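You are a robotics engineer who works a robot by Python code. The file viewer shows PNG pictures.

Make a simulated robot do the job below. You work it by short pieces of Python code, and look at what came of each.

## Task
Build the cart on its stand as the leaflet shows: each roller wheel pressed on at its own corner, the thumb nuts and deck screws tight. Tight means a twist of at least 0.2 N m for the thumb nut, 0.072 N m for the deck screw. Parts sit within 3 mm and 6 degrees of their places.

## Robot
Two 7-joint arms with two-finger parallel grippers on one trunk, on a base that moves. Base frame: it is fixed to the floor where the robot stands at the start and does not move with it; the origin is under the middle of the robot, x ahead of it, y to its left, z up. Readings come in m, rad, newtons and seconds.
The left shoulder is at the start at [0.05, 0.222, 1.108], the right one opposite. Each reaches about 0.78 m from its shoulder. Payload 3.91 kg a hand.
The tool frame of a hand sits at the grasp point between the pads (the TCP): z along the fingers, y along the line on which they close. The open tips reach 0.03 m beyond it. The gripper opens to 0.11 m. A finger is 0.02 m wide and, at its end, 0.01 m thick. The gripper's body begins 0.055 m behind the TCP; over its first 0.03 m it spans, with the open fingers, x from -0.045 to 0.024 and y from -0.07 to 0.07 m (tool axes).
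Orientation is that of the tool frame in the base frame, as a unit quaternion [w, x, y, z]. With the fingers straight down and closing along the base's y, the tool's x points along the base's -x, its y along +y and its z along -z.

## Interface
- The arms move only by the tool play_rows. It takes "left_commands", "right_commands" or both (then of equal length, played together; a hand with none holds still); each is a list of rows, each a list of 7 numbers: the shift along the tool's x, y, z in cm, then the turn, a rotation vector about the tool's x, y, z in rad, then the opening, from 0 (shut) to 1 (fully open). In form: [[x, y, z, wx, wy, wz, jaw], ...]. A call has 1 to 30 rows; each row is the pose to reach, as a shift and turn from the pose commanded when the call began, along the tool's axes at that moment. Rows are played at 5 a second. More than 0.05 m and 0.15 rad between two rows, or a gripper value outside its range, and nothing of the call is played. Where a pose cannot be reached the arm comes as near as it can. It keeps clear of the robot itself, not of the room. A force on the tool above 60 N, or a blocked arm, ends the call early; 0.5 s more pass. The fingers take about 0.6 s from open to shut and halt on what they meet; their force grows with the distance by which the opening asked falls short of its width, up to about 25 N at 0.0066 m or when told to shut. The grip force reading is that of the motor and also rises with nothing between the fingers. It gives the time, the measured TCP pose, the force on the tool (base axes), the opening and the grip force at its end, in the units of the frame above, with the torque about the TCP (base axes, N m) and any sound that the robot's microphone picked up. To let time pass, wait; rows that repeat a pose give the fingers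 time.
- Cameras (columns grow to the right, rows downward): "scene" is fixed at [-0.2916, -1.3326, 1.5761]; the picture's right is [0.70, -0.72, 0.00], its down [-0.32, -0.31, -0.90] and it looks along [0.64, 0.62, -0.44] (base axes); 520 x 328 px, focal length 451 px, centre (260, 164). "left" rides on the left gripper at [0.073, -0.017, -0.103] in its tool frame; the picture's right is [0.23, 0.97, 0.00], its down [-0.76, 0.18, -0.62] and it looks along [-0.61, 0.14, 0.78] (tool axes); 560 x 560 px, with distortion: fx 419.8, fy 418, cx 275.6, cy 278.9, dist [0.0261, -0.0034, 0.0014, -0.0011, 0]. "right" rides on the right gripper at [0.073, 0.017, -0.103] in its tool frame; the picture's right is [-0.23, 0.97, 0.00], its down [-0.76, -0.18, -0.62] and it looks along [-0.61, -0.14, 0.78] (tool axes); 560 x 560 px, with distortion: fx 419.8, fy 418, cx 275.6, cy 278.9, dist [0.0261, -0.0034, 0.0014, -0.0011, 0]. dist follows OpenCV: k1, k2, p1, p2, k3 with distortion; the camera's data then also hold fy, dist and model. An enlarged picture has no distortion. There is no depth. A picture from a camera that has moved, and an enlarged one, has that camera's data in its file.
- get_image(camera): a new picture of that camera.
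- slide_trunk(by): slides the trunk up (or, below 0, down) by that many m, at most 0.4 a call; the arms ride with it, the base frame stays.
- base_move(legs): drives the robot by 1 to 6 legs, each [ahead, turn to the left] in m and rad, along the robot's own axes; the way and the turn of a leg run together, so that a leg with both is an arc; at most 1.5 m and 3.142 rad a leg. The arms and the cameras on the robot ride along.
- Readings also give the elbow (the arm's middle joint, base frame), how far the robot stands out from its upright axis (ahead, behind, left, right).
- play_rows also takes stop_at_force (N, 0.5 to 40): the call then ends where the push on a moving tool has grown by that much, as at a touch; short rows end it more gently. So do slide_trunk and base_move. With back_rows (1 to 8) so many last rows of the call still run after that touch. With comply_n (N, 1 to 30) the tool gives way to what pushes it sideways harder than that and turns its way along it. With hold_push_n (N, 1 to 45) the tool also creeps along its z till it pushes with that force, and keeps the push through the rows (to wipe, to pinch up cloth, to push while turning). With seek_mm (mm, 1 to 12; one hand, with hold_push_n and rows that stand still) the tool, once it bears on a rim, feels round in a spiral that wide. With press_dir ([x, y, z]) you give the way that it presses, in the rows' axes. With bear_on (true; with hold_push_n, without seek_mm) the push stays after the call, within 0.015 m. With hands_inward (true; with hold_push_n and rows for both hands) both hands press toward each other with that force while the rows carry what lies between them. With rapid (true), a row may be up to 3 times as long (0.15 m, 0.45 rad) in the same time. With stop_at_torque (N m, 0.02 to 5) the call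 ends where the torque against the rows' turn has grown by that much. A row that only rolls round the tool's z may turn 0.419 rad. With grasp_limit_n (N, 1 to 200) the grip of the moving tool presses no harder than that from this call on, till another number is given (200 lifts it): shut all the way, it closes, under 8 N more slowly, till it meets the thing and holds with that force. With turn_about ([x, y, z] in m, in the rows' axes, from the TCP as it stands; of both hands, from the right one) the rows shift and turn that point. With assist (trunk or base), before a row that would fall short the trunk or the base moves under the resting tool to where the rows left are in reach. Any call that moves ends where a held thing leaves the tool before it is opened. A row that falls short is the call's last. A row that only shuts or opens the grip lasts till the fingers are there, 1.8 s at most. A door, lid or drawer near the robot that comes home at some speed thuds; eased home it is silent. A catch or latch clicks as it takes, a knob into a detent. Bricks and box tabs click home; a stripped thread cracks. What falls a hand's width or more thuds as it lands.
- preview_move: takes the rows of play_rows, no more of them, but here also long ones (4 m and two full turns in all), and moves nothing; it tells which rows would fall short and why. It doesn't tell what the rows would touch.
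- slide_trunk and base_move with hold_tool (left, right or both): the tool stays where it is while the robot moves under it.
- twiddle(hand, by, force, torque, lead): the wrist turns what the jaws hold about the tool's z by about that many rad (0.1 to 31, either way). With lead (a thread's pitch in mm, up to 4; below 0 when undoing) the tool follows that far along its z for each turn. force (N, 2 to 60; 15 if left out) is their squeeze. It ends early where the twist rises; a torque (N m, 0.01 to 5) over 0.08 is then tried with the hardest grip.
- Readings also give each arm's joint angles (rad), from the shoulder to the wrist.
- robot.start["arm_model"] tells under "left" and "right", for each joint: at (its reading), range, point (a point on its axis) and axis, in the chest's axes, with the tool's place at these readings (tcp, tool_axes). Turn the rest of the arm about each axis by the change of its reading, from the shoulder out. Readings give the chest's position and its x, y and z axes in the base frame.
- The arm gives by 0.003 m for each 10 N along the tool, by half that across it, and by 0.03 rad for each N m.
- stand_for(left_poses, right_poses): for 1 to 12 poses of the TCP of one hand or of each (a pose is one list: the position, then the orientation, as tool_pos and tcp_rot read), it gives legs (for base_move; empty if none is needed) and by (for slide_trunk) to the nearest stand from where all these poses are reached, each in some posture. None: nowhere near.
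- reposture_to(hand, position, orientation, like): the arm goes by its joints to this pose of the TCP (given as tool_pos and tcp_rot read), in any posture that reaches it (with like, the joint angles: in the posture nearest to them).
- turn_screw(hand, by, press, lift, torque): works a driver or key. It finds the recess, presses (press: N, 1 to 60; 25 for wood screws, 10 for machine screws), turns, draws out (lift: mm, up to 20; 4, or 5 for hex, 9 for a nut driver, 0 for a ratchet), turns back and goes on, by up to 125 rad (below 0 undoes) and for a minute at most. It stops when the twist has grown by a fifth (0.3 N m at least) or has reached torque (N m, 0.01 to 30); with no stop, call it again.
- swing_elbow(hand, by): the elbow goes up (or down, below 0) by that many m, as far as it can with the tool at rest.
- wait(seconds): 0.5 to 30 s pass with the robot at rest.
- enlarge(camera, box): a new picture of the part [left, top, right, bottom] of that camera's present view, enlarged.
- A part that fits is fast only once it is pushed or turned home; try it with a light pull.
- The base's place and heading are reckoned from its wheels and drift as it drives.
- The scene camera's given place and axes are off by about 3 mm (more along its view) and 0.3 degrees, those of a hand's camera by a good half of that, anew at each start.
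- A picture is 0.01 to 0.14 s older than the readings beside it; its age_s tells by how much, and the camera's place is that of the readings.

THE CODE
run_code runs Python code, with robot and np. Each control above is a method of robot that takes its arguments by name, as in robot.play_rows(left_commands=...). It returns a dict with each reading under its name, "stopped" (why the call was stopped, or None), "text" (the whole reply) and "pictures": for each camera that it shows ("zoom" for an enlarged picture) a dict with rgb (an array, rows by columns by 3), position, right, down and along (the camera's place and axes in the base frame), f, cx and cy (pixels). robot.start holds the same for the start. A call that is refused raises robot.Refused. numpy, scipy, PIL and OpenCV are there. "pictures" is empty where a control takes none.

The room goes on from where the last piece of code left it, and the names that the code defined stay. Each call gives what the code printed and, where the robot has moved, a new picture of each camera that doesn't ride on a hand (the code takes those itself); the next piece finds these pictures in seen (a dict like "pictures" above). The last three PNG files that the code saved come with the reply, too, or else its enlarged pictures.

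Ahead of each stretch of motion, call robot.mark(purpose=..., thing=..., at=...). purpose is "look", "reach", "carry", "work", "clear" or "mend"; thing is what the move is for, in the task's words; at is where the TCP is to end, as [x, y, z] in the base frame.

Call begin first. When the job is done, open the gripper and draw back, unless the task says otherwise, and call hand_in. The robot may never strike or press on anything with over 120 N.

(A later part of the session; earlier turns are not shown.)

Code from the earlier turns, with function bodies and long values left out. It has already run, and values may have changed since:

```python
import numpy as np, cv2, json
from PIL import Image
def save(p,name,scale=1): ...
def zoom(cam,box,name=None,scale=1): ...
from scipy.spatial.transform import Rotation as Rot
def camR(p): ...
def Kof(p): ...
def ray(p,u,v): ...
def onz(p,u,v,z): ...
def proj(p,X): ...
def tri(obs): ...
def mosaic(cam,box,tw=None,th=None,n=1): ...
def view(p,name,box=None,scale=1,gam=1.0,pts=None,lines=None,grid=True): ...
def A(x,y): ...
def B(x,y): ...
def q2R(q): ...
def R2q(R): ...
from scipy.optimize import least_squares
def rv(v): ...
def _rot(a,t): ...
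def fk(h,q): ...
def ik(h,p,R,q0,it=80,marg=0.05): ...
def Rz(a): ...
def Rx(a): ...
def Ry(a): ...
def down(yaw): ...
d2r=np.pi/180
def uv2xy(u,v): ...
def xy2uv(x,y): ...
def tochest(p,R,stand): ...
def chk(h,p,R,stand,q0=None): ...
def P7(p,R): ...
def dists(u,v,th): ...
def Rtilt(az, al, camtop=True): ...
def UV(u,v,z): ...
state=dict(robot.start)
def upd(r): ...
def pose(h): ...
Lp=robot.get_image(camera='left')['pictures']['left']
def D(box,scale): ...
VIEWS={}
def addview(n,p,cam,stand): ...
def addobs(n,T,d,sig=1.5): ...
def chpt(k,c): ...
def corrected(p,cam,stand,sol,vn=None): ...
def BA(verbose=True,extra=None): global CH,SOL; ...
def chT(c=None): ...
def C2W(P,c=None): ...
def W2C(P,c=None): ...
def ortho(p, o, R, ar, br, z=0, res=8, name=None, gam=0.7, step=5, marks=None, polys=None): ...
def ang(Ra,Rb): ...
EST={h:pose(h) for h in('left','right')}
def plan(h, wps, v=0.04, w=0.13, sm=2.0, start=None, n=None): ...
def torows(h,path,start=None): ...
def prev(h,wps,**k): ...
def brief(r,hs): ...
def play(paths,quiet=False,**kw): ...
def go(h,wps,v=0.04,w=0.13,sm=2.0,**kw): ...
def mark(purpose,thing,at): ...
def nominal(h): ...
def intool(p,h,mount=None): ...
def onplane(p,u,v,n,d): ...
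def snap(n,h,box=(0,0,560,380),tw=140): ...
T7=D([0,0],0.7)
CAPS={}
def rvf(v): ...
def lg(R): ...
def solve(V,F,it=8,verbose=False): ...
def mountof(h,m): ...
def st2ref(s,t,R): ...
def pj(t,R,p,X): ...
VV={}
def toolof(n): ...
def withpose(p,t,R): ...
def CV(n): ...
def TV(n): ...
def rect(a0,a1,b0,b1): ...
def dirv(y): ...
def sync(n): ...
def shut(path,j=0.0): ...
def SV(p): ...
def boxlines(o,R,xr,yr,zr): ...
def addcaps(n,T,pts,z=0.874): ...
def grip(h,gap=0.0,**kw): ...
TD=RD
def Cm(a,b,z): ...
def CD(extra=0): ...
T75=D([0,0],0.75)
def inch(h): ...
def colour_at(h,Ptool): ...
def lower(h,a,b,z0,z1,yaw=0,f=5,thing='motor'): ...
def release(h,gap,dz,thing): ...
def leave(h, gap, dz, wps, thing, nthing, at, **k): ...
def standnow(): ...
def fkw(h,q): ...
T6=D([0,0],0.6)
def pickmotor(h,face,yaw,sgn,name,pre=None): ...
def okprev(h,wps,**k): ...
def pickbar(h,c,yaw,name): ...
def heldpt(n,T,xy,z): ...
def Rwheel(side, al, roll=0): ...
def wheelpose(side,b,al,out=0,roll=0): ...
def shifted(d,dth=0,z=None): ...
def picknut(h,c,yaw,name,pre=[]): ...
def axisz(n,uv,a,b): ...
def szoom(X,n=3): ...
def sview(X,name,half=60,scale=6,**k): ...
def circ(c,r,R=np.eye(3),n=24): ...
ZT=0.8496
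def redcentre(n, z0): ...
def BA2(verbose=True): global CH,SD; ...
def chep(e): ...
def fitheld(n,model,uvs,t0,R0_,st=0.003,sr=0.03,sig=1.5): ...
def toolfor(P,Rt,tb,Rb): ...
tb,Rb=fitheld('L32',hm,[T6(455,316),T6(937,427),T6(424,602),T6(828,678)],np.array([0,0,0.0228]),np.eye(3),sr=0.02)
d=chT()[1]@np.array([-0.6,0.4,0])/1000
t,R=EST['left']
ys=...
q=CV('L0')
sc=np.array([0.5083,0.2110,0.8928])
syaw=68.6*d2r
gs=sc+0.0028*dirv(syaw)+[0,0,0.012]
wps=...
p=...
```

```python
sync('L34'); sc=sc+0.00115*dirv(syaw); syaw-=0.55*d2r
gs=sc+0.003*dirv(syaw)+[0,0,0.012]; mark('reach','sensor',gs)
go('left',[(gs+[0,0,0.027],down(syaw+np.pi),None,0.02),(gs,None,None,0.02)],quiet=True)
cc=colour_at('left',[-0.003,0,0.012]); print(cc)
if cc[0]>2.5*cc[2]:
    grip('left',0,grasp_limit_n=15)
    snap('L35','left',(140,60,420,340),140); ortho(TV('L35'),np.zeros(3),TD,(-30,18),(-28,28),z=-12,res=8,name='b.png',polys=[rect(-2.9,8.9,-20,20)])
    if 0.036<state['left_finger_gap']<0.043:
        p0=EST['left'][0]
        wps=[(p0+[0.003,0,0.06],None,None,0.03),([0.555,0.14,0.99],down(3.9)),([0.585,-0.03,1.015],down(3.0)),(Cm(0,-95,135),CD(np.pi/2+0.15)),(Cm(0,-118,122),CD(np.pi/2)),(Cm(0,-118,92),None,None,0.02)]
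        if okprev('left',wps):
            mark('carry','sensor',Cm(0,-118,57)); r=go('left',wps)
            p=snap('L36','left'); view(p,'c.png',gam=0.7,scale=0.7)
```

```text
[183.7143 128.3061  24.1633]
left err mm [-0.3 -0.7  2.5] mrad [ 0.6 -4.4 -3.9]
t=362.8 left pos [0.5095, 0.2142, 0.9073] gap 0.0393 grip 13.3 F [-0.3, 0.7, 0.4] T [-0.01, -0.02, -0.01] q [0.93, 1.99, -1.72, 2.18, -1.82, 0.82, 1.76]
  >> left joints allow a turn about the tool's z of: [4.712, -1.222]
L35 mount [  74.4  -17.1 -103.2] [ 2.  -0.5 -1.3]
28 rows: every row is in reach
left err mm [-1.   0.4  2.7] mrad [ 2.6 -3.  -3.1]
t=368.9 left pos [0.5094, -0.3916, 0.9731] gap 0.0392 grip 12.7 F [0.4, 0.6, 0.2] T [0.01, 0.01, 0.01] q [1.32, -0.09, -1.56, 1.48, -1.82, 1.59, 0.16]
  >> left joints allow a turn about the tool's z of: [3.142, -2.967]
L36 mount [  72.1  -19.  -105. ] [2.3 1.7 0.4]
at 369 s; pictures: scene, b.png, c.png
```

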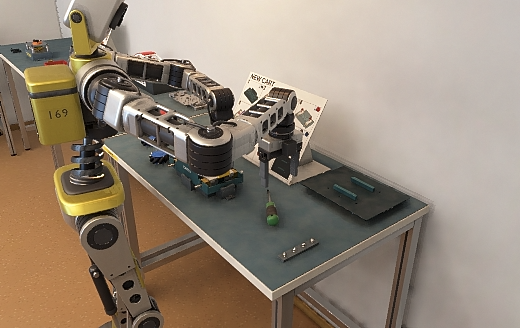

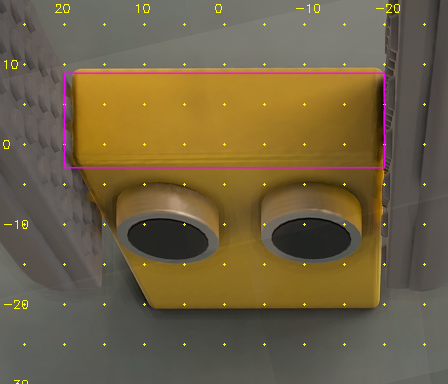

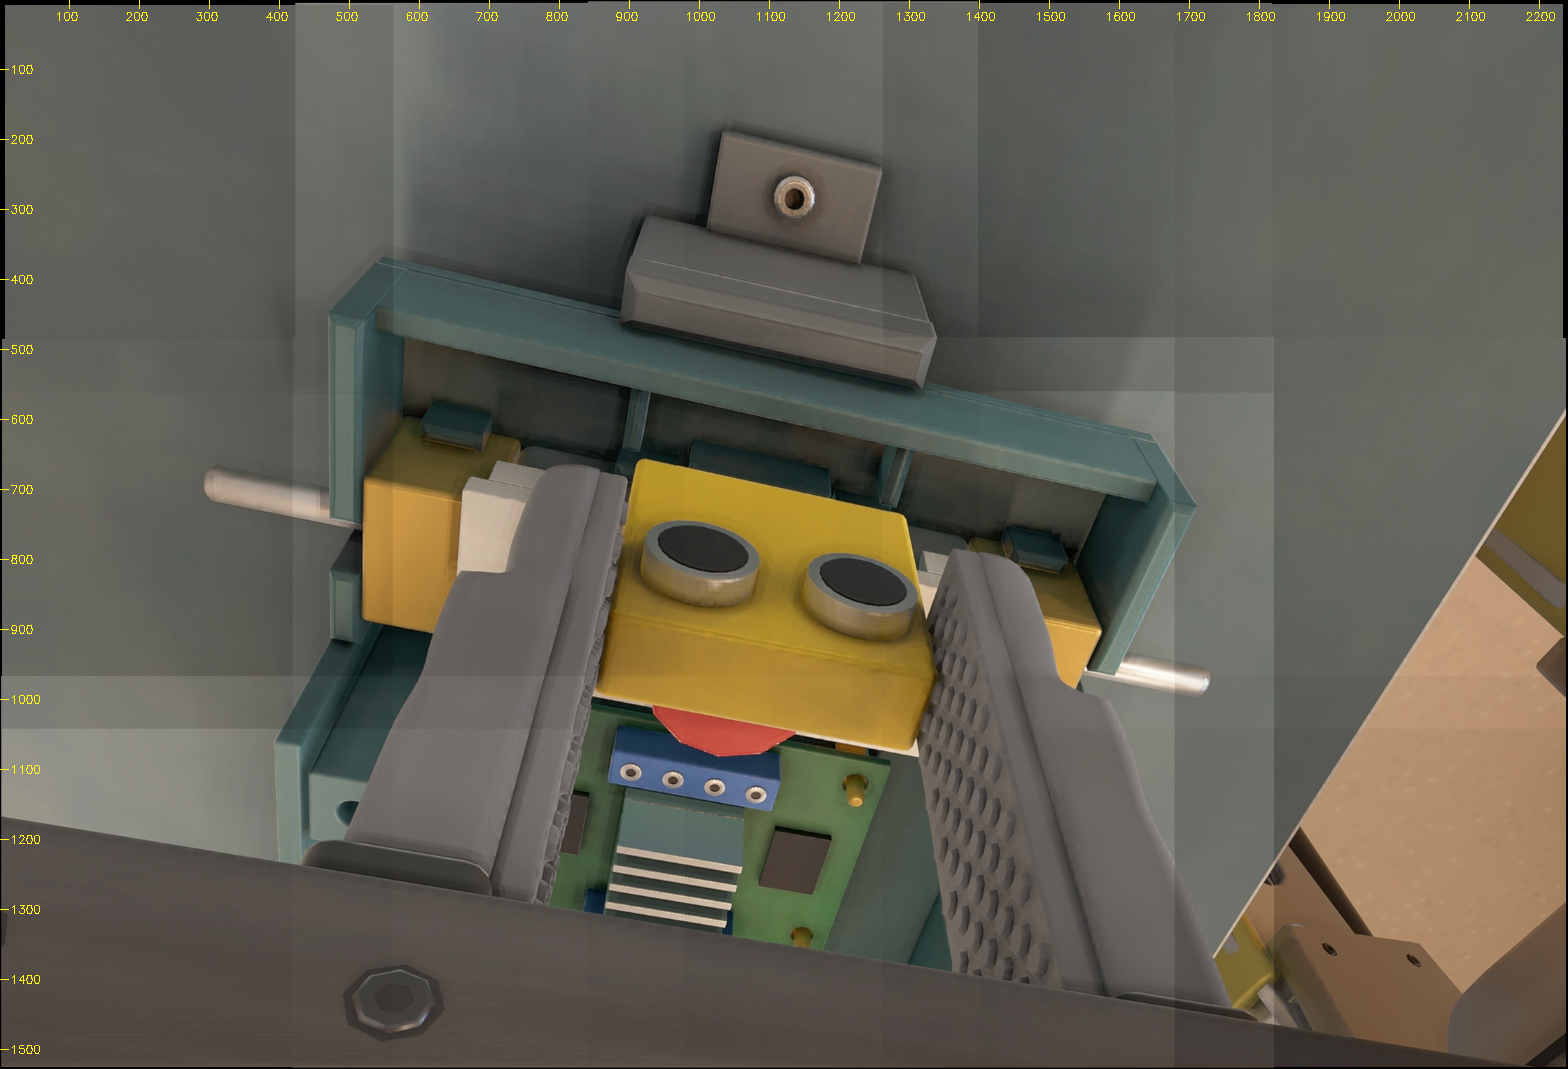

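```python
addobs('L36',T7,dict(cFR=(382,257),cNR=(1154,435),brassNR=(856,801),sscrR=(794,199)),1.8); BA2(0); sync('L36'); inch('left')
sm_=np.array([(-5.8,-19.7,0),(-5.8,19.7,0),(5.8,-19.7,42),(5.8,19.7,42)])/1000
tb,Rb=fitheld('L36',sm_,[T7(597,693),T7(915,750),T7(637,459),T7(907,515)],np.array([-0.004,0,0.0135]),np.eye(3),sr=0.004,st=[0.003,0.0002,0.001])
ortho(CV('L36'),*chT(),(-32,32),(-130,-95),z=2.3,res=10,name='a.png',polys=[rect(-20,20,-120.5,-108.5)])
ortho(CV('L6'),*chT(chep(0)),(-14,32),(-130,-95),z=2.3,res=10,name='b.png',polys=[rect(-20,20,-120.5,-108.5)]);
```

```text
tool in chassis [  -0.06 -118.     95.67] rot deg [ 0.05 -0.14 89.81]
held t [-4.38  0.15 13.28] +- [0.25 0.09 0.36] rot deg [ 0.53 -0.27 -0.28] +- [0.15 0.18 0.17] rms px 1.36
at 369 s; pictures: a.png, b.png
```

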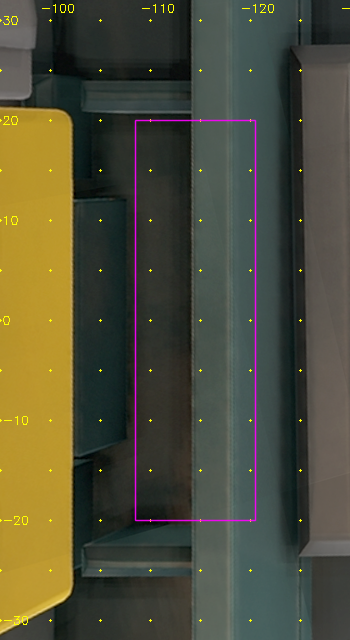

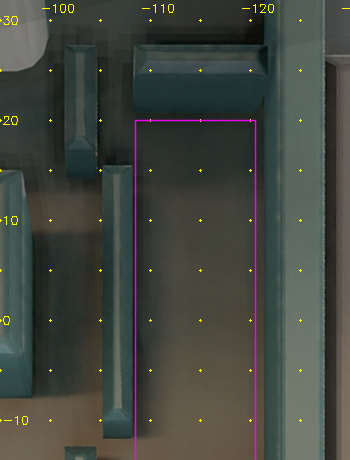

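```python
foot=tb+Rb@[0,0,0.042]; print(foot*1000)
w1=toolfor(Cm(0.2,-114.55,30),CD(np.pi/2),foot,np.eye(3)); w2=toolfor(Cm(0.2,-114.55,-1),CD(np.pi/2),foot,np.eye(3))
mark('carry','sensor',w2[0])
r=go('left',[w1,w2],v=0.005,sm=1,stop_at_force=5); inch('left')
p=snap('L37','left'); view(p,'c.png',gam=0.7,scale=0.6)
```

```text
[-4.5771 -0.2393 55.2764]
left err mm [-1.1 -0.3  6.8] mrad [ 2.6 -3.  -1.5]
STOPPED stopped in row 10 (left hand): the force on the tool changed by as much as was asked; the commanded pose now lies on the row's line, as far along as the tool got
t=371.3 left pos [0.5088, -0.3933, 0.9394] gap 0.0392 grip 12.6 F [1.0, -0.1, 0.0] T [0.03, -0.01, -0.02] q [1.27, -0.1, -1.61, 1.44, -1.87, 1.52, 0.14]
  >> left joints allow a turn about the tool's z of: [3.142, -3.142] | stopped in row 10 (left hand): the force on the tool changed by as much as was asked; the commanded pose now lies on the row's line, as far along as the tool got
tool in chassis [  -1.13 -119.55   61.08] rot deg [ 0.02 -0.25 89.92]
L37 mount [  71.2  -18.3 -104.7] [2.6 0.1 0.2]
at 371 s; pictures: scene, c.png
```

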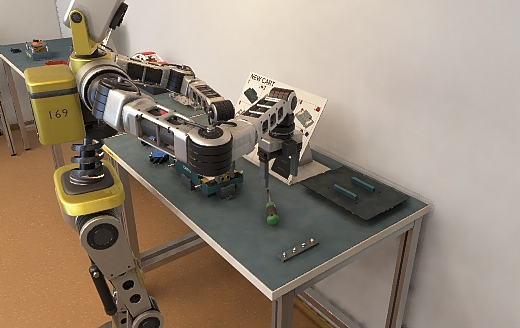

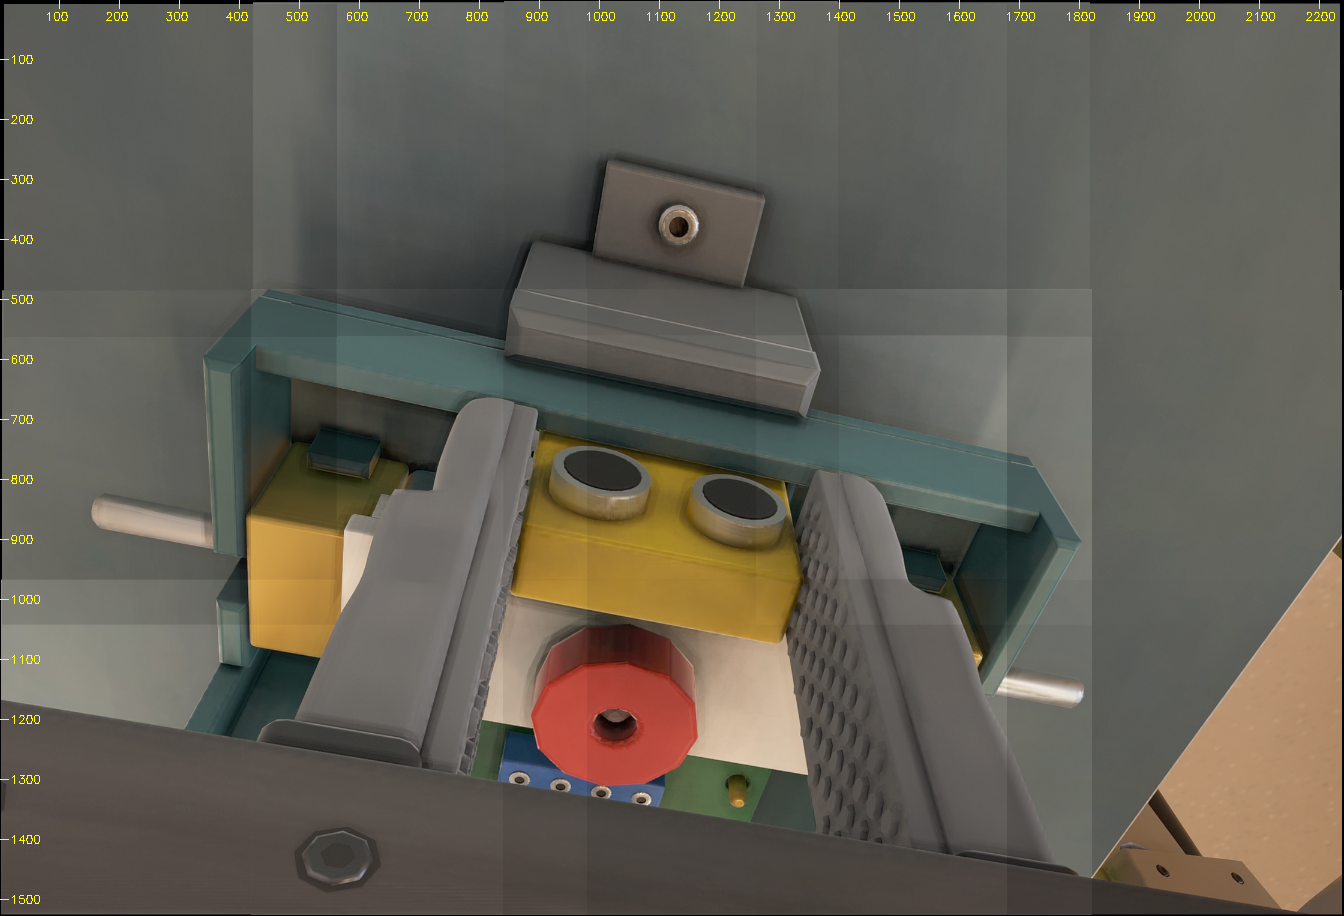

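```python
addobs('L37',T6,dict(cFR=(266,290),cNR=(1031,458),brassNR=(739,802),sscrR=(679,226),studR=(617,715)),2.2); BA2(0); sync('L37'); inch('left')
t,R=EST['left']; print('foot',W2C(t+R@foot)*1000, 'nut top',axisz('L37',T6(614,724),0,-88.2))
mark('work','sensor',t)
r=go('left',[(t+[0,0,-0.005],R)],v=0.002,sm=1,stop_at_force=8); inch('left')
p=snap('L38','left'); view(p,'c.png',[300,200,1900,1400],gam=0.7,scale=0.6)
```

```text
tool in chassis [  -0.57 -119.59   60.83] rot deg [ 0.02 -0.14 89.83]
foot [  -0.2342 -114.9137    5.5636] nut top [  0.24 -88.16  46.85]
left err mm [-0.3  0.   5.3] mrad [ 1.  -1.4  1.1]
STOPPED stopped in row 4 (left hand): the force on the tool changed by as much as was asked; the commanded pose now lies on the row's line, as far along as the tool got
t=372.8 left pos [0.5091, -0.3933, 0.9394] gap 0.0392 grip 12.6 F [0.1, -0.4, 1.0] T [-0.03, -0.02, 0.0] q [1.27, -0.1, -1.61, 1.44, -1.87, 1.52, 0.14]
  >> left joints allow a turn about the tool's z of: [3.142, -3.142] | stopped in row 4 (left hand): the force on the tool changed by as much as was asked; the commanded pose now lies on the row's line, as far along as the tool got
tool in chassis [  -0.83 -119.62   61.13] rot deg [ 0.02 -0.25 89.89]
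L38 mount [  71.2  -18.3 -104.7] [2.8 0.4 0.3]
at 373 s; pictures: scene, c.png
```

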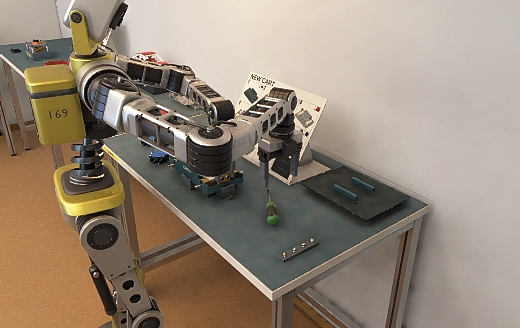

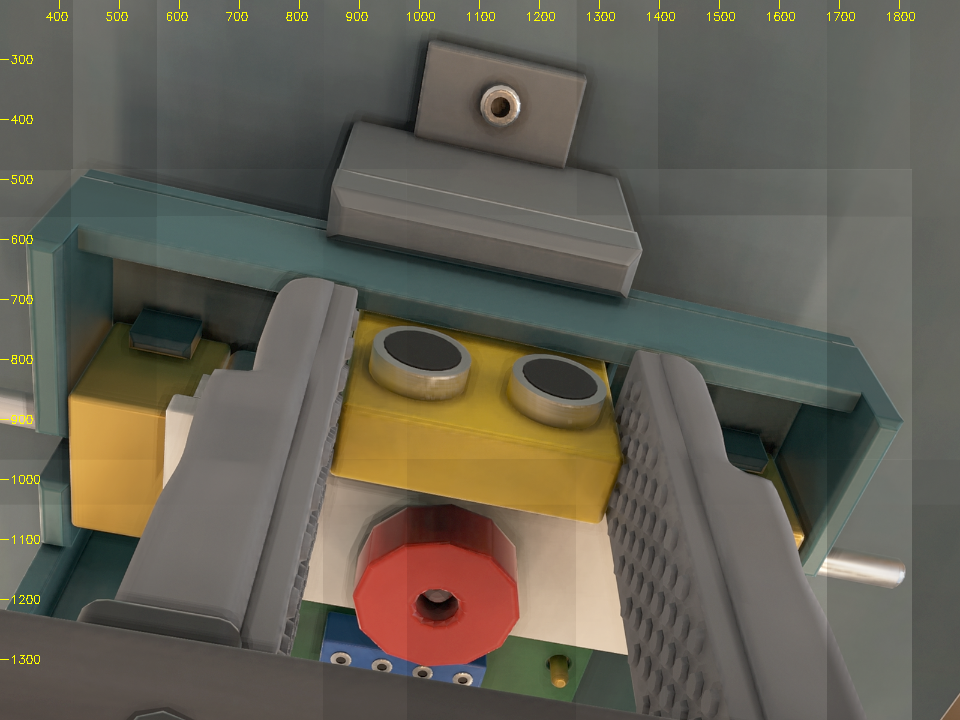

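```python
AL=64*d2r
def wheelpick(c,psi,h=0.0165,al=AL):
    R=Rtilt(psi,al); return np.array([c[0],c[1],ZT+h])-R[:,2]*0.021,R
def wheelplace(side,b,a,z=15.3,roll=0,al=AL):
    R=Rwheel(side,al,roll); return Cm(side*a,b,z)-R[:,2]*0.021,R
def simpath(h,wps,stand=None,every=3):
    path=plan(h,wps); q=np.array(state[h+'_joint angles']); stand=stand or standnow()
    for i,(p,R,j) in enumerate(path):
        q,e,Ps=ik(h,*tochest(p,R,stand),q,it=15,marg=0.01)
        if i%every==0 or i==len(path)-1: print(i,round(e*1000,1),np.round(q,2),'elbow z',round(Ps[3][2]+stand[3],2))
W={'blue1':np.array([0.5022,-0.0412]),'blue2':np.array([0.5633,0.1141]),'or1':np.array([0.7245,0.0385]),'or2':np.array([0.942,0.067])}
p0=EST['left'][0]
for psi in (-0.15,0.3):
    pp,Rp_=wheelpick(W['blue2'],psi); pl,Rl=wheelplace(1,88.2,108)
    wps=[(p0+[0,0,0.06],None),([0.56,-0.15,1.03],Rz(psi*0.5)@Ry(-0.3)@down(2.4),0.082),(pp+[0.0,-0.02,0.10],Rp_),(pp,None),(pp+[0.02,0,0.08],None),(pl+[0,0.04,0.09],Rl),(pl,None),(wheelplace(1,88.2,80)[0],None)]
    print('psi',psi); prev('left',wps)
simpath('left',wps,every=4)
```

```text
psi -0.15
39 rows: left hand would fall short: row 9, 10, 11, 12, 13, 14, 15, 16, 17, 18, 19, 20, 21, 22 (row 9: joint 4 at its end (1 is at the shoulder); short by 0.012 m and 0.052 rad; another posture of the arm reaches the last pose; with assist the robot looks for a place from which the rows are in reach)
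psi 0.3
42 rows: left hand would fall short: row 10, 11, 12, 13, 14, 15, 16, 17, 18, 19, 20, 21, 22 (row 10: joint 4 at its end (1 is at the shoulder); short by 0.033 m and 0.157 rad; another posture of the arm reaches the last pose; with assist the robot looks for a place from which the rows are in reach)
0 0.0 [ 1.35 -0.1  -1.65  1.45 -1.79  1.49  0.16] elbow z 1.17
4 0.0 [ 1.62  0.12 -1.75  1.82 -1.65  1.41  0.61] elbow z 1.25
8 0.0 [ 1.74  0.44 -1.84  2.2  -1.76  1.43  1.17] elbow z 1.28
12 10.2 [ 1.76  0.77 -1.97  2.5  -2.07  1.56  1.65] elbow z 1.27
16 108.1 [ 1.78  1.03 -2.56  2.5  -2.85  1.78  2.12] elbow z 1.25
20 87.1 [ 1.5   1.07 -2.56  2.5  -2.85  2.    2.62] elbow z 1.21
24 128.4 [ 1.45  1.25 -2.56  2.5  -2.85  1.88  2.46] elbow z 1.21
28 32.9 [ 1.57  1.34 -2.22  2.5  -2.75  1.52  1.92] elbow z 1.22
32 0.0 [ 1.55  1.04 -1.79  2.21 -1.88  1.47  1.53] elbow z 1.23
36 0.0 [ 1.6   0.65 -1.8   1.59 -1.25  1.53  1.09] elbow z 1.24
40 0.0 [ 1.39  0.42 -1.8   1.32 -1.26  1.46  1.  ] elbow z 1.18
41 0.0 [ 1.38  0.44 -1.8   1.36 -1.27  1.46  1.03] elbow z 1.18
at 373 s; pictures: scene
```

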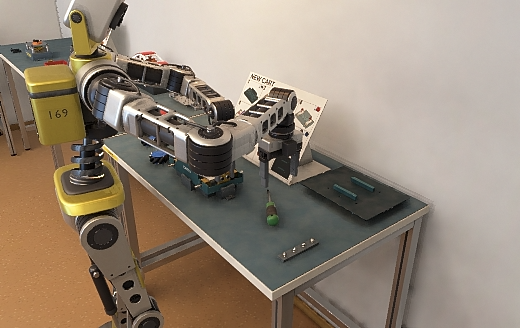

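```python
q=CV('S0'); print('tray',[np.round(onz(q,*xy,ZT),3).tolist() for xy in [(137,155),(0,186)]],'red',[np.round(onz(q,*xy,ZT),3).tolist() for xy in [(240,121),(350,96)]])
q=CV('L0'); Lfull=withpose(dict(Lp),*[CV('L0')['position'],camR(CV('L0'))])
print('tray',[np.round(onz(Lfull,*xy,ZT+0.01),3).tolist() for xy in [(408,275),(462,196),(548,232)]],'red',[np.round(onz(Lfull,*xy,ZT+0.01),3).tolist() for xy in [(362,347),(386,315)]])
def cont(h,poses,q,stand=None):
    stand=stand or standnow(); worst=0; qs=[]
    for (pa,Ra),(pb,Rb_) in zip(poses[:-1],poses[1:]):
        n=int(max(np.linalg.norm(pb-pa)/0.03,ang(Ra,Rb_)/0.12,1))+1; w=Rot.from_matrix(Ra.T@Rb_).as_rotvec()
        for s in np.arange(1,n+1)/n:
            q,e,Ps=ik(h,*tochest(pa+(pb-pa)*s,Ra@rv(w*s),stand),q,it=15,marg=0.02); worst=max(worst,e)
        qs.append((q.copy(),Ps[3][2]+stand[3]))
    return worst,qs
for k in ('blue2','or1','or2'):
    for psi in (-90,-70,-50,-30,-10,10):
        pp,Rp_=wheelpick(W[k],psi*d2r)
        worst,qs=cont('left',[(EST['left'][0]+[0,0,0.07],EST['left'][1]),(np.array([0.6,-0.05,1.03]),down(np.pi+psi*d2r)),(pp+[0,0,0.08],Rp_),(pp,Rp_)],np.array(state['left_joint angles']))
        print(k,psi,round(worst*1000,1),np.round(qs[-1][0],2),round(qs[-1][1],2))
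```

```text
tray [[0.617, 0.334, 0.85], [0.519, 0.349, 0.85]] red [[0.706, 0.34, 0.85], [0.794, 0.326, 0.85]]
tray [[0.617, 0.332, 0.86], [0.494, 0.342, 0.86], [0.513, 0.469, 0.86]] red [[0.767, 0.324, 0.86], [0.694, 0.333, 0.86]]
blue2 -90 0.0 [ 0.73  1.54 -1.82  1.44  0.05  1.13 -2.6 ] 1.21
blue2 -70 0.0 [ 0.91  1.64 -2.13  1.64  0.44  0.92 -2.8 ] 1.23
blue2 -50 24.2 [ 1.34  1.77 -2.55  1.84  0.82  0.73 -2.98] 1.23
blue2 -30 47.4 [ 0.5   1.63 -1.98  2.02 -1.57 -0.98 -0.45] 1.23
blue2 -10 164.6 [ 2.09  2.55 -2.55  2.27 -2.84  0.12  0.19] 1.1
blue2 10 206.0 [-1.13  2.48 -0.07  2.48 -2.84  1.99  2.98] 1.32
or1 -90 0.0 [ 0.73  1.13 -1.33  0.99 -0.3   1.21 -2.12] 1.13
or1 -70 0.0 [ 0.64  1.31 -1.41  1.35  0.06  0.76 -2.23] 1.16
or1 -50 0.0 [ 0.3   1.39 -1.14  1.64  0.68  0.39 -2.71] 1.17
or1 -30 229.6 [ 2.44  2.31 -2.55  2.02 -2.54  0.17  0.15] 1.08
or1 -10 16.8 [-0.24 -0.15  0.53  1.97 -2.55  0.7  -0.67] 0.94
or1 10 71.1 [ 1.53  0.77 -2.55  2.02 -2.84  1.5   2.66] 1.21
or2 -90 111.3 [ 1.09  0.64 -1.37  0.05 -0.44  1.52 -2.05] 1.12
or2 -70 67.6 [ 0.93  0.75 -0.99  0.35 -0.64  1.18 -1.85] 1.11
or2 -50 18.0 [ 0.86  0.72 -0.92  0.35 -0.58  0.91 -1.78] 1.09
or2 -30 0.0 [ 0.62  0.81 -0.72  0.8  -0.81  0.39 -1.42] 1.07
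or2 -10 0.0 [ 0.38  0.43  0.08  1.08 -2.47  0.42 -0.34] 0.99
or2 10 50.6 [ 1.47  0.62 -2.55  1.13 -2.84  0.73  2.57] 1.19
at 373 s; pictures: none, as the robot has not moved
```

```python
psi=-80*d2r
pp,Rp_=wheelpick(W['blue2'],psi); pl,Rl=wheelplace(1,88.2,108)
def mix(Ra,Rb_,s): return Ra@rv(Rot.from_matrix(Ra.T@Rb_).as_rotvec()*s)
R0_=EST['left'][1]
wpsA=[(p0+[0,0,0.065],None),([0.575,-0.12,1.03],mix(R0_,Rp_,0.35),0.082),(pp+[0.0,-0.02,0.10],Rp_),(pp+[0,0,0.05],None,None,0.025)]
wpsB=[(pp,None),(pp+[0.005,0,0.07],None),([0.62,-0.05,1.0],mix(Rp_,Rl,0.6)),(pl+[0,0.005,0.08],Rl),(pl,None),(wheelplace(1,88.2,80)[0],None)]
prev('left',wpsA+wpsB); simpath('left',wpsA+wpsB,every=4)
```

```text
40 rows: every row is in reach
0 0.0 [ 1.35 -0.1  -1.65  1.45 -1.79  1.49  0.16] elbow z 1.17
4 0.0 [ 1.57  0.28 -1.69  1.92 -1.66  1.35  0.27] elbow z 1.23
8 0.0 [ 1.5   1.02 -1.61  2.33 -1.71  1.18 -0.01] elbow z 1.22
12 0.0 [ 1.15  1.81 -1.62  2.3  -1.07  0.64 -1.16] elbow z 1.26
16 0.0 [ 1.09  1.85 -1.98  1.78 -0.06  0.96 -2.36] elbow z 1.26
20 0.0 [ 0.91  1.77 -1.89  1.72  0.05  0.96 -2.45] elbow z 1.26
24 0.0 [ 0.46  1.87 -1.2   2.14 -0.51  0.44 -1.37] elbow z 1.3
28 0.0 [-0.55  2.09  0.05  2.23 -1.25  0.51  0.19] elbow z 1.35
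32 0.0 [-1.04  2.48  0.66  1.88 -1.    0.93  0.67] elbow z 1.35
36 138.4 [-1.14  2.56  0.83  1.41 -0.76  1.24  0.82] elbow z 1.33
39 162.5 [-1.14  2.56  0.76  1.5  -0.77  1.08  0.85] elbow z 1.33
at 373 s; pictures: scene
```

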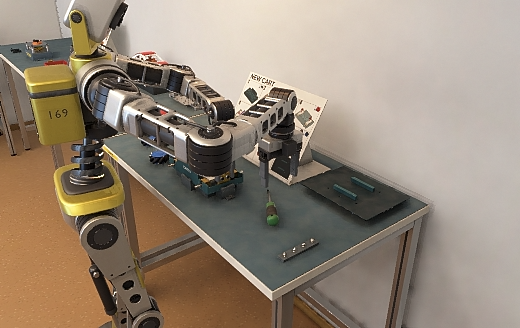

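```python
r=leave('left',0.048,0.065,wpsA[1:],'sensor','blue roller wheel',pp); print(state['left_elbow'])
p=snap('L39','left'); view(p,'a.png',gam=0.7,scale=0.7)
```

```text
left err mm [-2.6  0.2 -2.8] mrad [-2.2 -0.8  6.1]
t=377.8 left pos [0.5574, 0.1329, 0.9225] gap 0.082 grip 0.0 F [0.7, -0.2, -0.4] T [-0.02, 0.03, 0.0] q [1.31, 1.79, -2.26, 1.68, -0.04, 0.99, -2.43]
  >> left joints allow a turn about the tool's z of: [1.396, -5.585]
[0.3555, 0.3156, 1.2402]
L39 mount [  73.5  -18.4 -103.5] [ 1.3  1.3 -0.8]
at 378 s; pictures: scene, a.png
```

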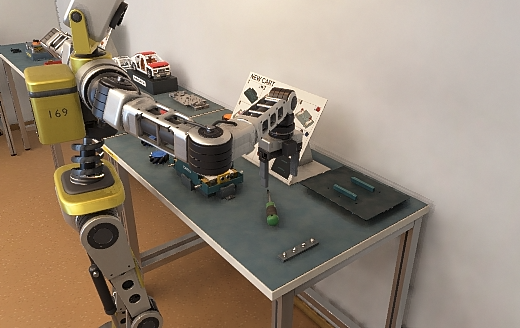

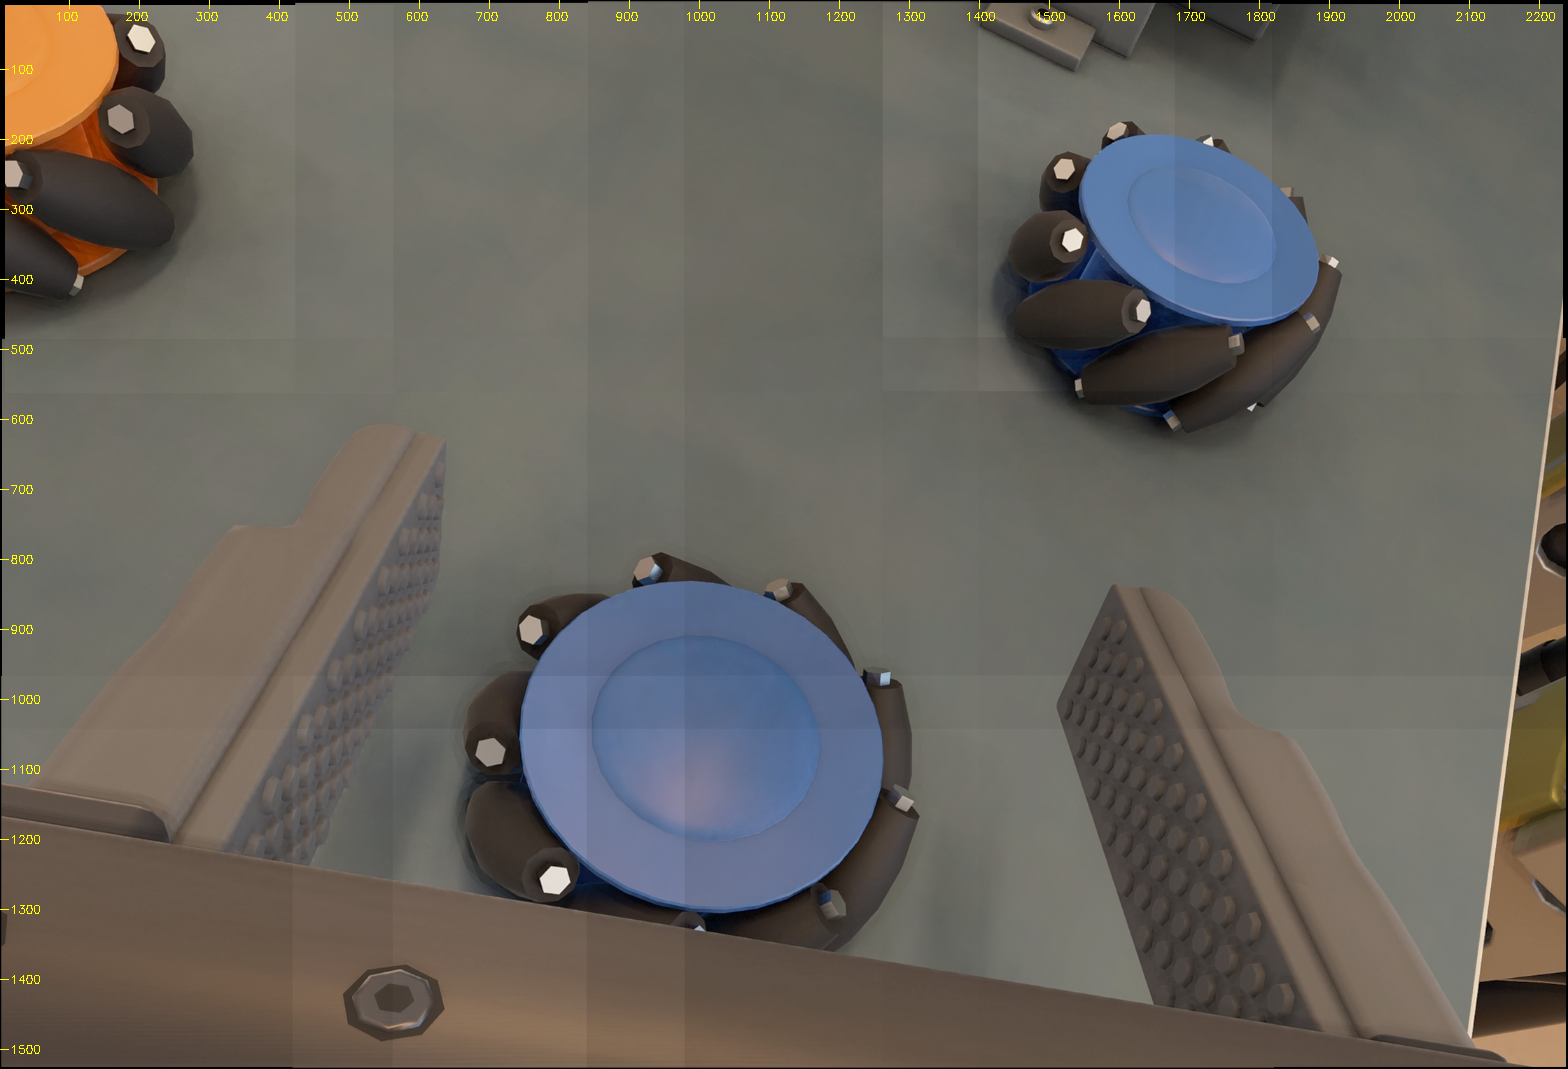

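```python
addcaps('L39',T7,[(644,571),(531,630),(490,752),(555,880),(780,588),(903,802),(1064,169),(1072,240),(1143,310),(1117,131),(141,39),(120,119),(12,174)],z=0.8765); BA2(0); sync('L39')
def edgepts(q,c,R,r0,band=0.002,n=72,mode='col'):
    # radial search for the disc's outer edge in colour space
    im=cv2.GaussianBlur(q['rgb'].astype(np.float32),(0,0),0.8); out=[]
    for a in np.linspace(0,2*np.pi,n,endpoint=False):
        rs=np.linspace(r0-band,r0+band,81); P=c+(R@np.array([np.cos(a)*rs,np.sin(a)*rs,0*rs])).T; uv=proj(q,P).astype(np.float32)
        if uv.min()<4 or uv[:,0].max()>im.shape[1]-4 or uv[:,1].max()>im.shape[0]-4: continue
        s=cv2.remap(im,uv[None,:,0].copy(),uv[None,:,1].copy(),cv2.INTER_LINEAR)[0]
        ref=np.median(s[:8],0)
        if ref.max()-ref.min()<25: continue
        d=np.linalg.norm(s-ref,axis=1); i=np.argmax(d>max(14,0.0))
        if d.max()<14 or i<8: continue
        j=min(i+6,80); half=d[i:j+1].max()/2; k=np.argmax(d>half); f=(half-d[k-1])/(d[k]-d[k-1]+1e-9)
        out.append(uv[k-1]+(uv[k]-uv[k-1])*f)
    return np.array(out)
def fitcirc(q,uv,c0,R0_,r0,free=(0,1),sr=None,sc=0.004):
    rays=np.array([ray(q,*x)[1] for x in uv]); o=np.array(q['position'])
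    def un(x): return c0+R0_@x[:3],R0_@rvf([x[3],x[4],0]),r0+x[5]
    pri=np.array([sc,sc,1e-6,1e-6,1e-6,1e-6])
    for k,v in (sr or {}).items(): pri[k]=v
    def res(x):
        c,R,r=un(x); n=R[:,2]; P=o+rays*(((c-o)@n)/(rays@n))[:,None]; return np.r_[(np.linalg.norm(P-c,axis=1)-r)/0.00006,x/pri]
    s=least_squares(res,np.zeros(6),loss='cauchy',f_scale=1.5,x_scale=0.001); e=s.fun[:-6]*0.06
    print('circle: n',len(uv),'inl',int((np.abs(e)<0.2).sum()),'x',np.round(s.x[[0,1,2,5]]*1000,2),'tilt deg',np.round(s.x[3:5]/d2r,2)); return un(s.x)
q=CV('L39'); c0=onz(q,*T7(702,746),0.8790); 
for it in range(2):
    uv=edgepts(q,c0,np.eye(3),0.0265,band=0.003); c0,R_,rw=fitcirc(q,uv,c0,np.eye(3),0.0265,sr={5:0.003})
print(c0,rw); fitcirc(q,uv,c0,np.eye(3),rw,sr={2:0.005,3:0.1,4:0.1})
capsB2=np.array([VV['P'+k] for k in CAPS if 'P'+k in VV and np.linalg.norm(VV['P'+k][:2]-W['blue2'])<0.04]); print(capsB2.mean(0),np.linalg.norm(capsB2[:,:2]-c0[:2],axis=1),capsB2[:,2])
view(q,'a.png',[620,740,1360,1380],1.2,lines=[circ(c0,rw,n=72)],gam=0.7)
```

```text
circle: n 72 inl 64 x [-0.09 -2.05  0.    0.28] tilt deg [ 0. -0.]
circle: n 72 inl 65 x [0.01 0.01 0.   0.27] tilt deg [ 0. -0.]
[0.5642 0.1141 0.879 ] 0.02676844624965262
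circle: n 72 inl 67 x [-0.03  0.14  0.36 -0.  ] tilt deg [ 0.52 -0.21]
[0.564  0.1142 0.8766] [0.0314 0.0311 0.0312 0.0309 0.0311 0.0309 0.0308 0.0311 0.031 ] [0.8762 0.8775 0.8773 0.8764 0.876  0.8766 0.8764 0.8763 0.8767]
at 378 s; pictures: a.png
```

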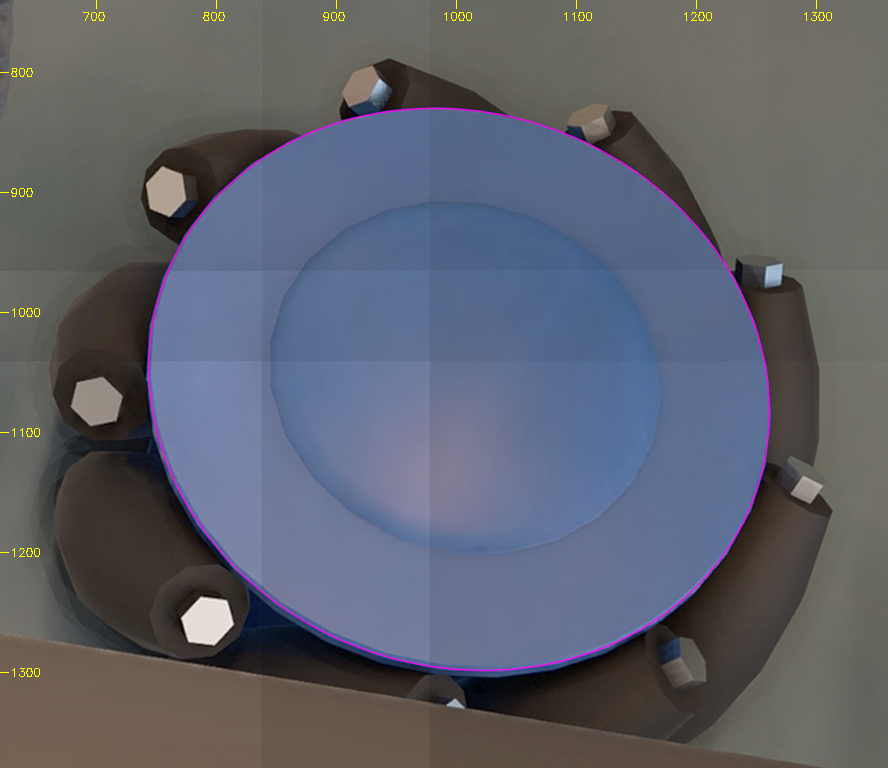

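```python
RW=rw; ZW=0.879
def pickwheel(c,psi,name,colour):
    pp,Rp_=wheelpick(c,psi); mark('reach',colour+' roller wheel',pp)
    go('left',[(pp+[0,0,0.014],Rp_,None,0.02)],quiet=True)
    r=go('left',[(pp,Rp_)],v=0.005,sm=1,stop_at_force=4)
    if r['stopped']: return False
    cc=colour_at('left',Rp_.T@(np.array([c[0],c[1],ZW])-pp)); print(cc)
    if (colour=='blue' and cc[2]<1.3*cc[0]) or (colour=='orange' and cc[0]<1.8*cc[2]): print('not there'); return False
    grip('left',0,grasp_limit_n=200)
    p=snap(name,'left'); view(p,'a.png',[300,300,2000,1500],gam=0.7,scale=0.6)
    return 0.058<state['left_finger_gap']<0.072
ok=pickwheel(c0,psi,'L40','blue'); print(ok)
NW=np.array([np.sin(AL),0,-np.cos(AL)])
def wheelframe(n): 
    y=np.array([0,1.,0]); x=np.cross(y,n); x/=np.linalg.norm(x); return np.array([x,np.cross(n,x),n]).T
def measwheel(name,c0=None,R0_=None,show='b.png'):
    q=TV(name); c=np.array([0,0,0.021])+NW*0.0129 if c0 is None else c0; R=wheelframe(NW) if R0_ is None else R0_
    for band in (0.004,0.003,0.002):
        uv=edgepts(q,c,R,RW,band=band); c,R,_=fitcirc(q,uv,c,R,RW,sr={2:0.004,3:0.08,4:0.08})
    n=R[:,2]; print('disc centre',np.round(c*1000,2),'pitch',round(np.degrees(np.arctan2(n[0],-n[2])),2),'side',round(np.degrees(np.arcsin(n[1])),2))
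    if show:
        u,v=proj(q,c)[0]; view(q,show,[u-480,v-420,u+480,v+420],0.7,lines=[circ(c,RW,R,n=72)],gam=0.7)
    return c,wheelframe(n)
cw,Rw=measwheel('L40')
```

```text
left err mm [ 1.2 -0.1 -0.3] mrad [-2.5  1.9 -5.5]
t=380.2 left pos [0.5621, 0.1325, 0.875] gap 0.082 grip 0.1 F [-0.2, 0.3, -0.1] T [0.0, 0.02, 0.02] q [1.28, 1.58, -2.44, 1.53, 0.23, 1.02, -2.68]
  >> left joints allow a turn about the tool's z of: [0.349, -5.585]
[ 73.2449  98.0408 147.2857]
left err mm [ 1.2 -0.  -0.3] mrad [ 0.8  0.5 -2.8]
t=381.2 left pos [0.5621, 0.1326, 0.875] gap 0.07 grip 25.1 F [-0.8, -0.4, 0.8] T [-0.01, 0.0, -0.01] q [1.28, 1.58, -2.44, 1.53, 0.23, 1.02, -2.68]
  >> left joints allow a turn about the tool's z of: [0.349, -5.585]
L40 mount [  73.   -17.1 -104.2] [3.7 0.7 2.1]
True
circle: n 70 inl 63 x [ 0.77 -0.18  0.46 -0.  ] tilt deg [-0.07 -0.31]
circle: n 70 inl 66 x [-0.19  0.06 -0.03 -0.  ] tilt deg [-0.18 -0.38]
circle: n 72 inl 68 x [-0.23  0.05 -0.22 -0.  ] tilt deg [ 0.03 -0.01]
disc centre [11.63 -0.06 14.95] pitch 64.7 side 0.22
at 381 s; pictures: scene, a.png, b.png
```

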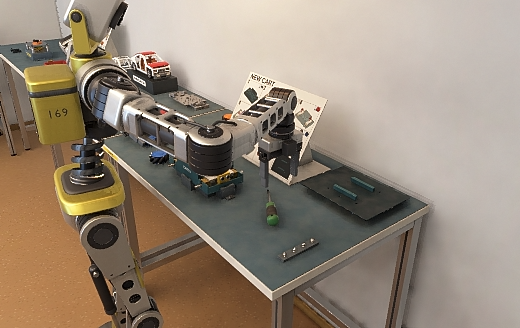

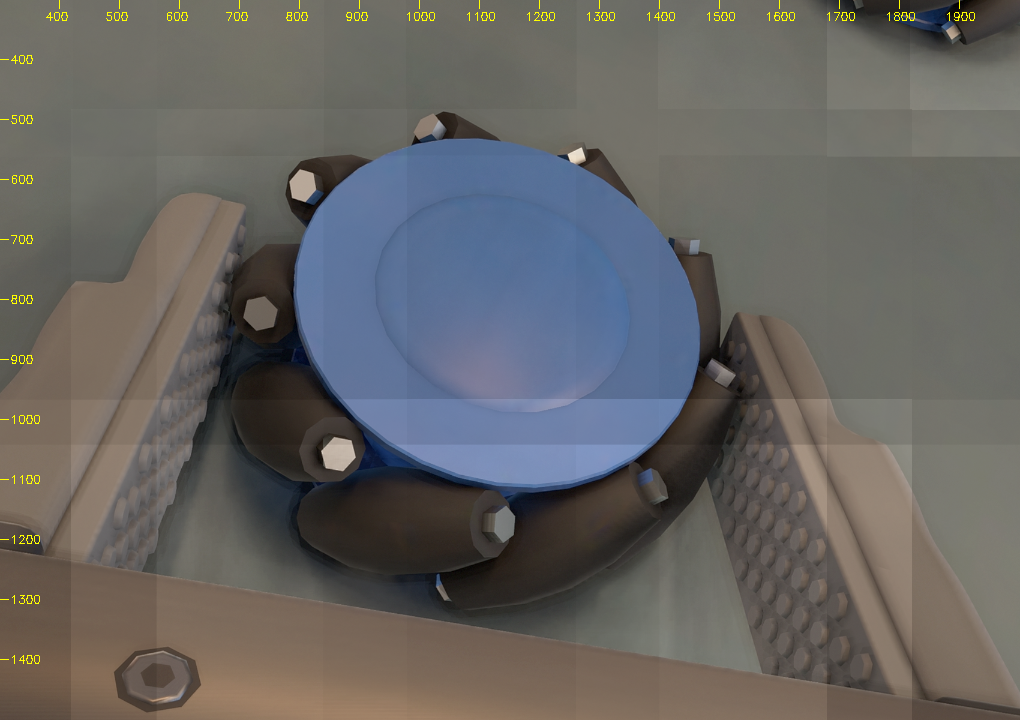

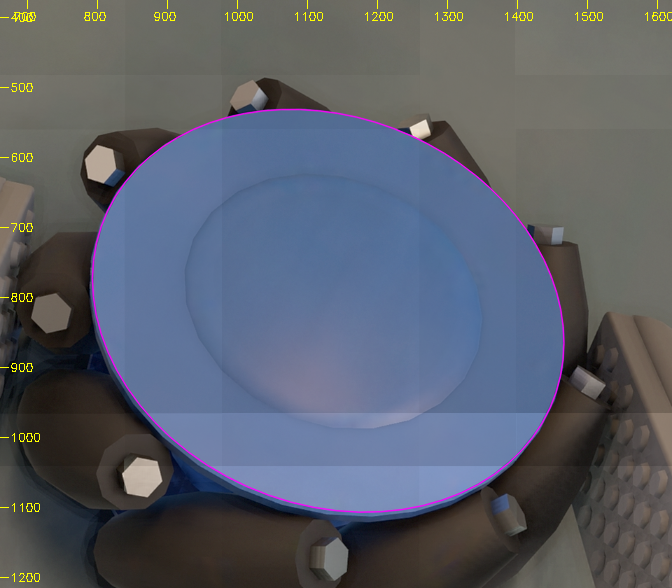

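```python
def shaftb(n,side,b0,z,alist=(72,76,80,84)):
    q=CV(n); c=chep(VIEWS[n]['ep']); im=cv2.GaussianBlur(q['rgb'].astype(np.float32),(0,0),0.7); out=[]
    bs=np.arange(-6,6,0.05)+b0
    for a in alist:
        P=C2W(np.array([np.full_like(bs,side*a),bs,np.full_like(bs,z)]).T/1000,c); uv=proj(q,P).astype(np.float32)
        if uv.min()<3 or uv[:,0].max()>im.shape[1]-3 or uv[:,1].max()>im.shape[0]-3: continue
        s=cv2.remap(im,uv[None,:,0].copy(),uv[None,:,1].copy(),cv2.INTER_LINEAR)[0]; col=s[:,0]/(s[:,1]+1)
        g=np.abs(np.gradient(cv2.GaussianBlur(col[None],(0,0),1.5)[0]))+0.002*np.abs(np.gradient(s.mean(1)))
        out.append((bs[np.argmax(g[:100])],bs[140+np.argmax(g[140:])]))
    return np.array(out)
tiles=[]
for n,side,b0 in [('L20',1,88.2),('L23',1,88.2),('L25',1,88.2),('L23',-1,88.2),('L25',-1,88.2),('L15',-1,88.2),('R16',1,-88.2),('L37',1,-88.2),('R13',1,-88.2),('R16',-1,-88.2),('L37',-1,-88.2),('R5',-1,-88.2)]:
    c=chep(VIEWS[n]['ep']); ar=(62,96) if side>0 else (-96,-62)
    ortho(CV(n),*chT(c),ar,(b0-7,b0+7),z=15.5,res=10,name='t.png',polys=[rect(side*60,side*90,b0-3,b0+3)],step=100)
    t_=np.array(Image.open('t.png')); cv2.putText(t_,n,(2,14),0,0.5,(255,255,0),1); tiles.append(t_); print(n,np.round(W2C(CV(n)['position'],c)*1000))
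Image.fromarray(np.hstack(tiles)).save('a.png'); import os; os.remove('t.png')
```

```text
L20 [-71.  72. 284.]
L23 [ 17.  16. 192.]
L25 [-41. 151. 169.]
L23 [ 17.  16. 192.]
L25 [-41. 151. 169.]
L15 [-101.   72.  150.]
R16 [  12. -160.  171.]
L37 [  16. -191.  164.]
R13 [-67. -74. 189.]
R16 [  12. -160.  171.]
L37 [  16. -191.  164.]
R5 [-99. -71. 151.]
at 381 s; pictures: a.png
```

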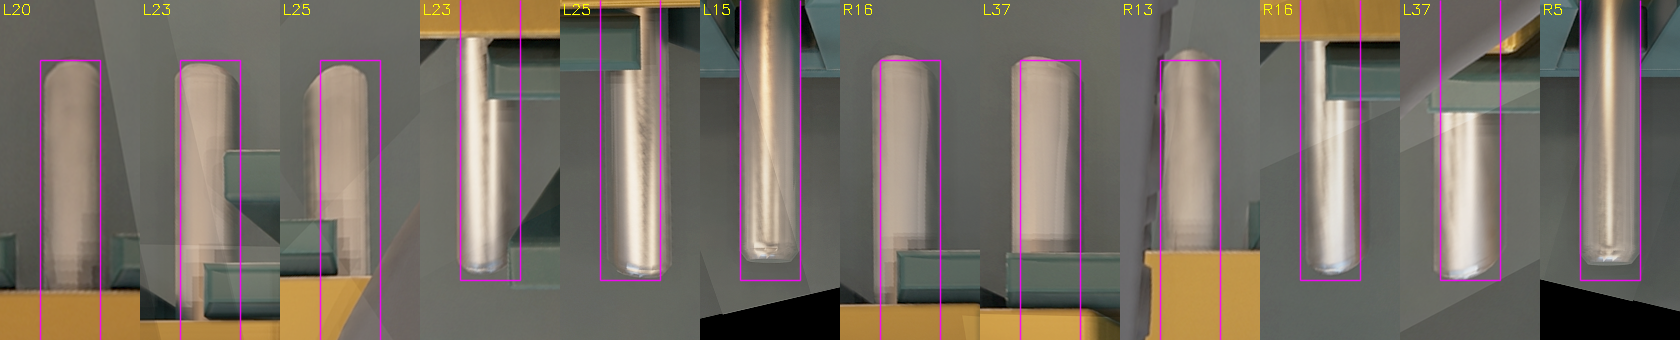

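```python
ZS=15.9
def wheeltarget(side,b,aface,z,cw,nw,roll=0):
    # tool pose that puts the held disc's centre at |a|=aface, its normal along side*a
    R=Rwheel(side,AL,roll); nt=chT()[1]@np.array([side,0,0.]); n0=R@nw
    ax=np.cross(n0,nt); R=rvf(ax/ max(np.linalg.norm(ax),1e-9)*np.arcsin(min(1,np.linalg.norm(ax))))@R
    return Cm(side*aface,b,z)-R@cw,R
cw=np.array([0.0116,0,0.0152])
ph,Rh=wheeltarget(1,88.1,123,ZS+65,cw,NW)
p0,R0_=EST['left']
wps=[(p0+[0.003,0,0.06],None,None,0.03),([0.61,-0.03,1.0],mix(R0_,Rh,0.55)),(ph+[0,0.01,0.025],Rh),(ph,None,None,0.02)]
if okprev('left',wps+[wheeltarget(1,88.1,123,ZS,cw,NW),wheeltarget(1,88.1,96,ZS,cw,NW)]):
    mark('carry','blue roller wheel',wheeltarget(1,88.1,123,ZS,cw,NW)[0]); r=go('left',wps); print(state['left_elbow'])
    p=snap('L41','left'); view(p,'a.png',gam=0.7,scale=0.7)
    cw1,Rw1=measwheel('L41',show=None)
```

```text
23 rows: every row is in reach
left err mm [-0.4  1.1  1.2] mrad [-8.1  4.2 -8. ]
t=385.8 left pos [0.6573, -0.2039, 0.9794] gap 0.07 grip 24.0 F [-0.6, 0.1, -0.9] T [0.0, 0.01, 0.04] q [1.3, 0.43, -1.43, 1.3, -1.42, 1.76, 1.04]
  >> left joints allow a turn about the tool's z of: [4.014, -1.92]
[0.6079, 0.0417, 1.1673]
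L41 mount [  73.3  -18.1 -105.5] [ 0.   2.6 -1.8]
circle: n 69 inl 56 x [ 0.68 -0.25  0.23 -0.  ] tilt deg [ 0.1  -0.37]
circle: n 71 inl 63 x [-0.24  0.02 -0.08 -0.  ] tilt deg [ 0.05 -0.37]
circle: n 71 inl 65 x [-0.22  0.07 -0.21 -0.  ] tilt deg [-0.15  0.02]
disc centre [11.44 -0.15 15.17] pitch 64.72 side -0.0
at 386 s; pictures: scene, a.png
```

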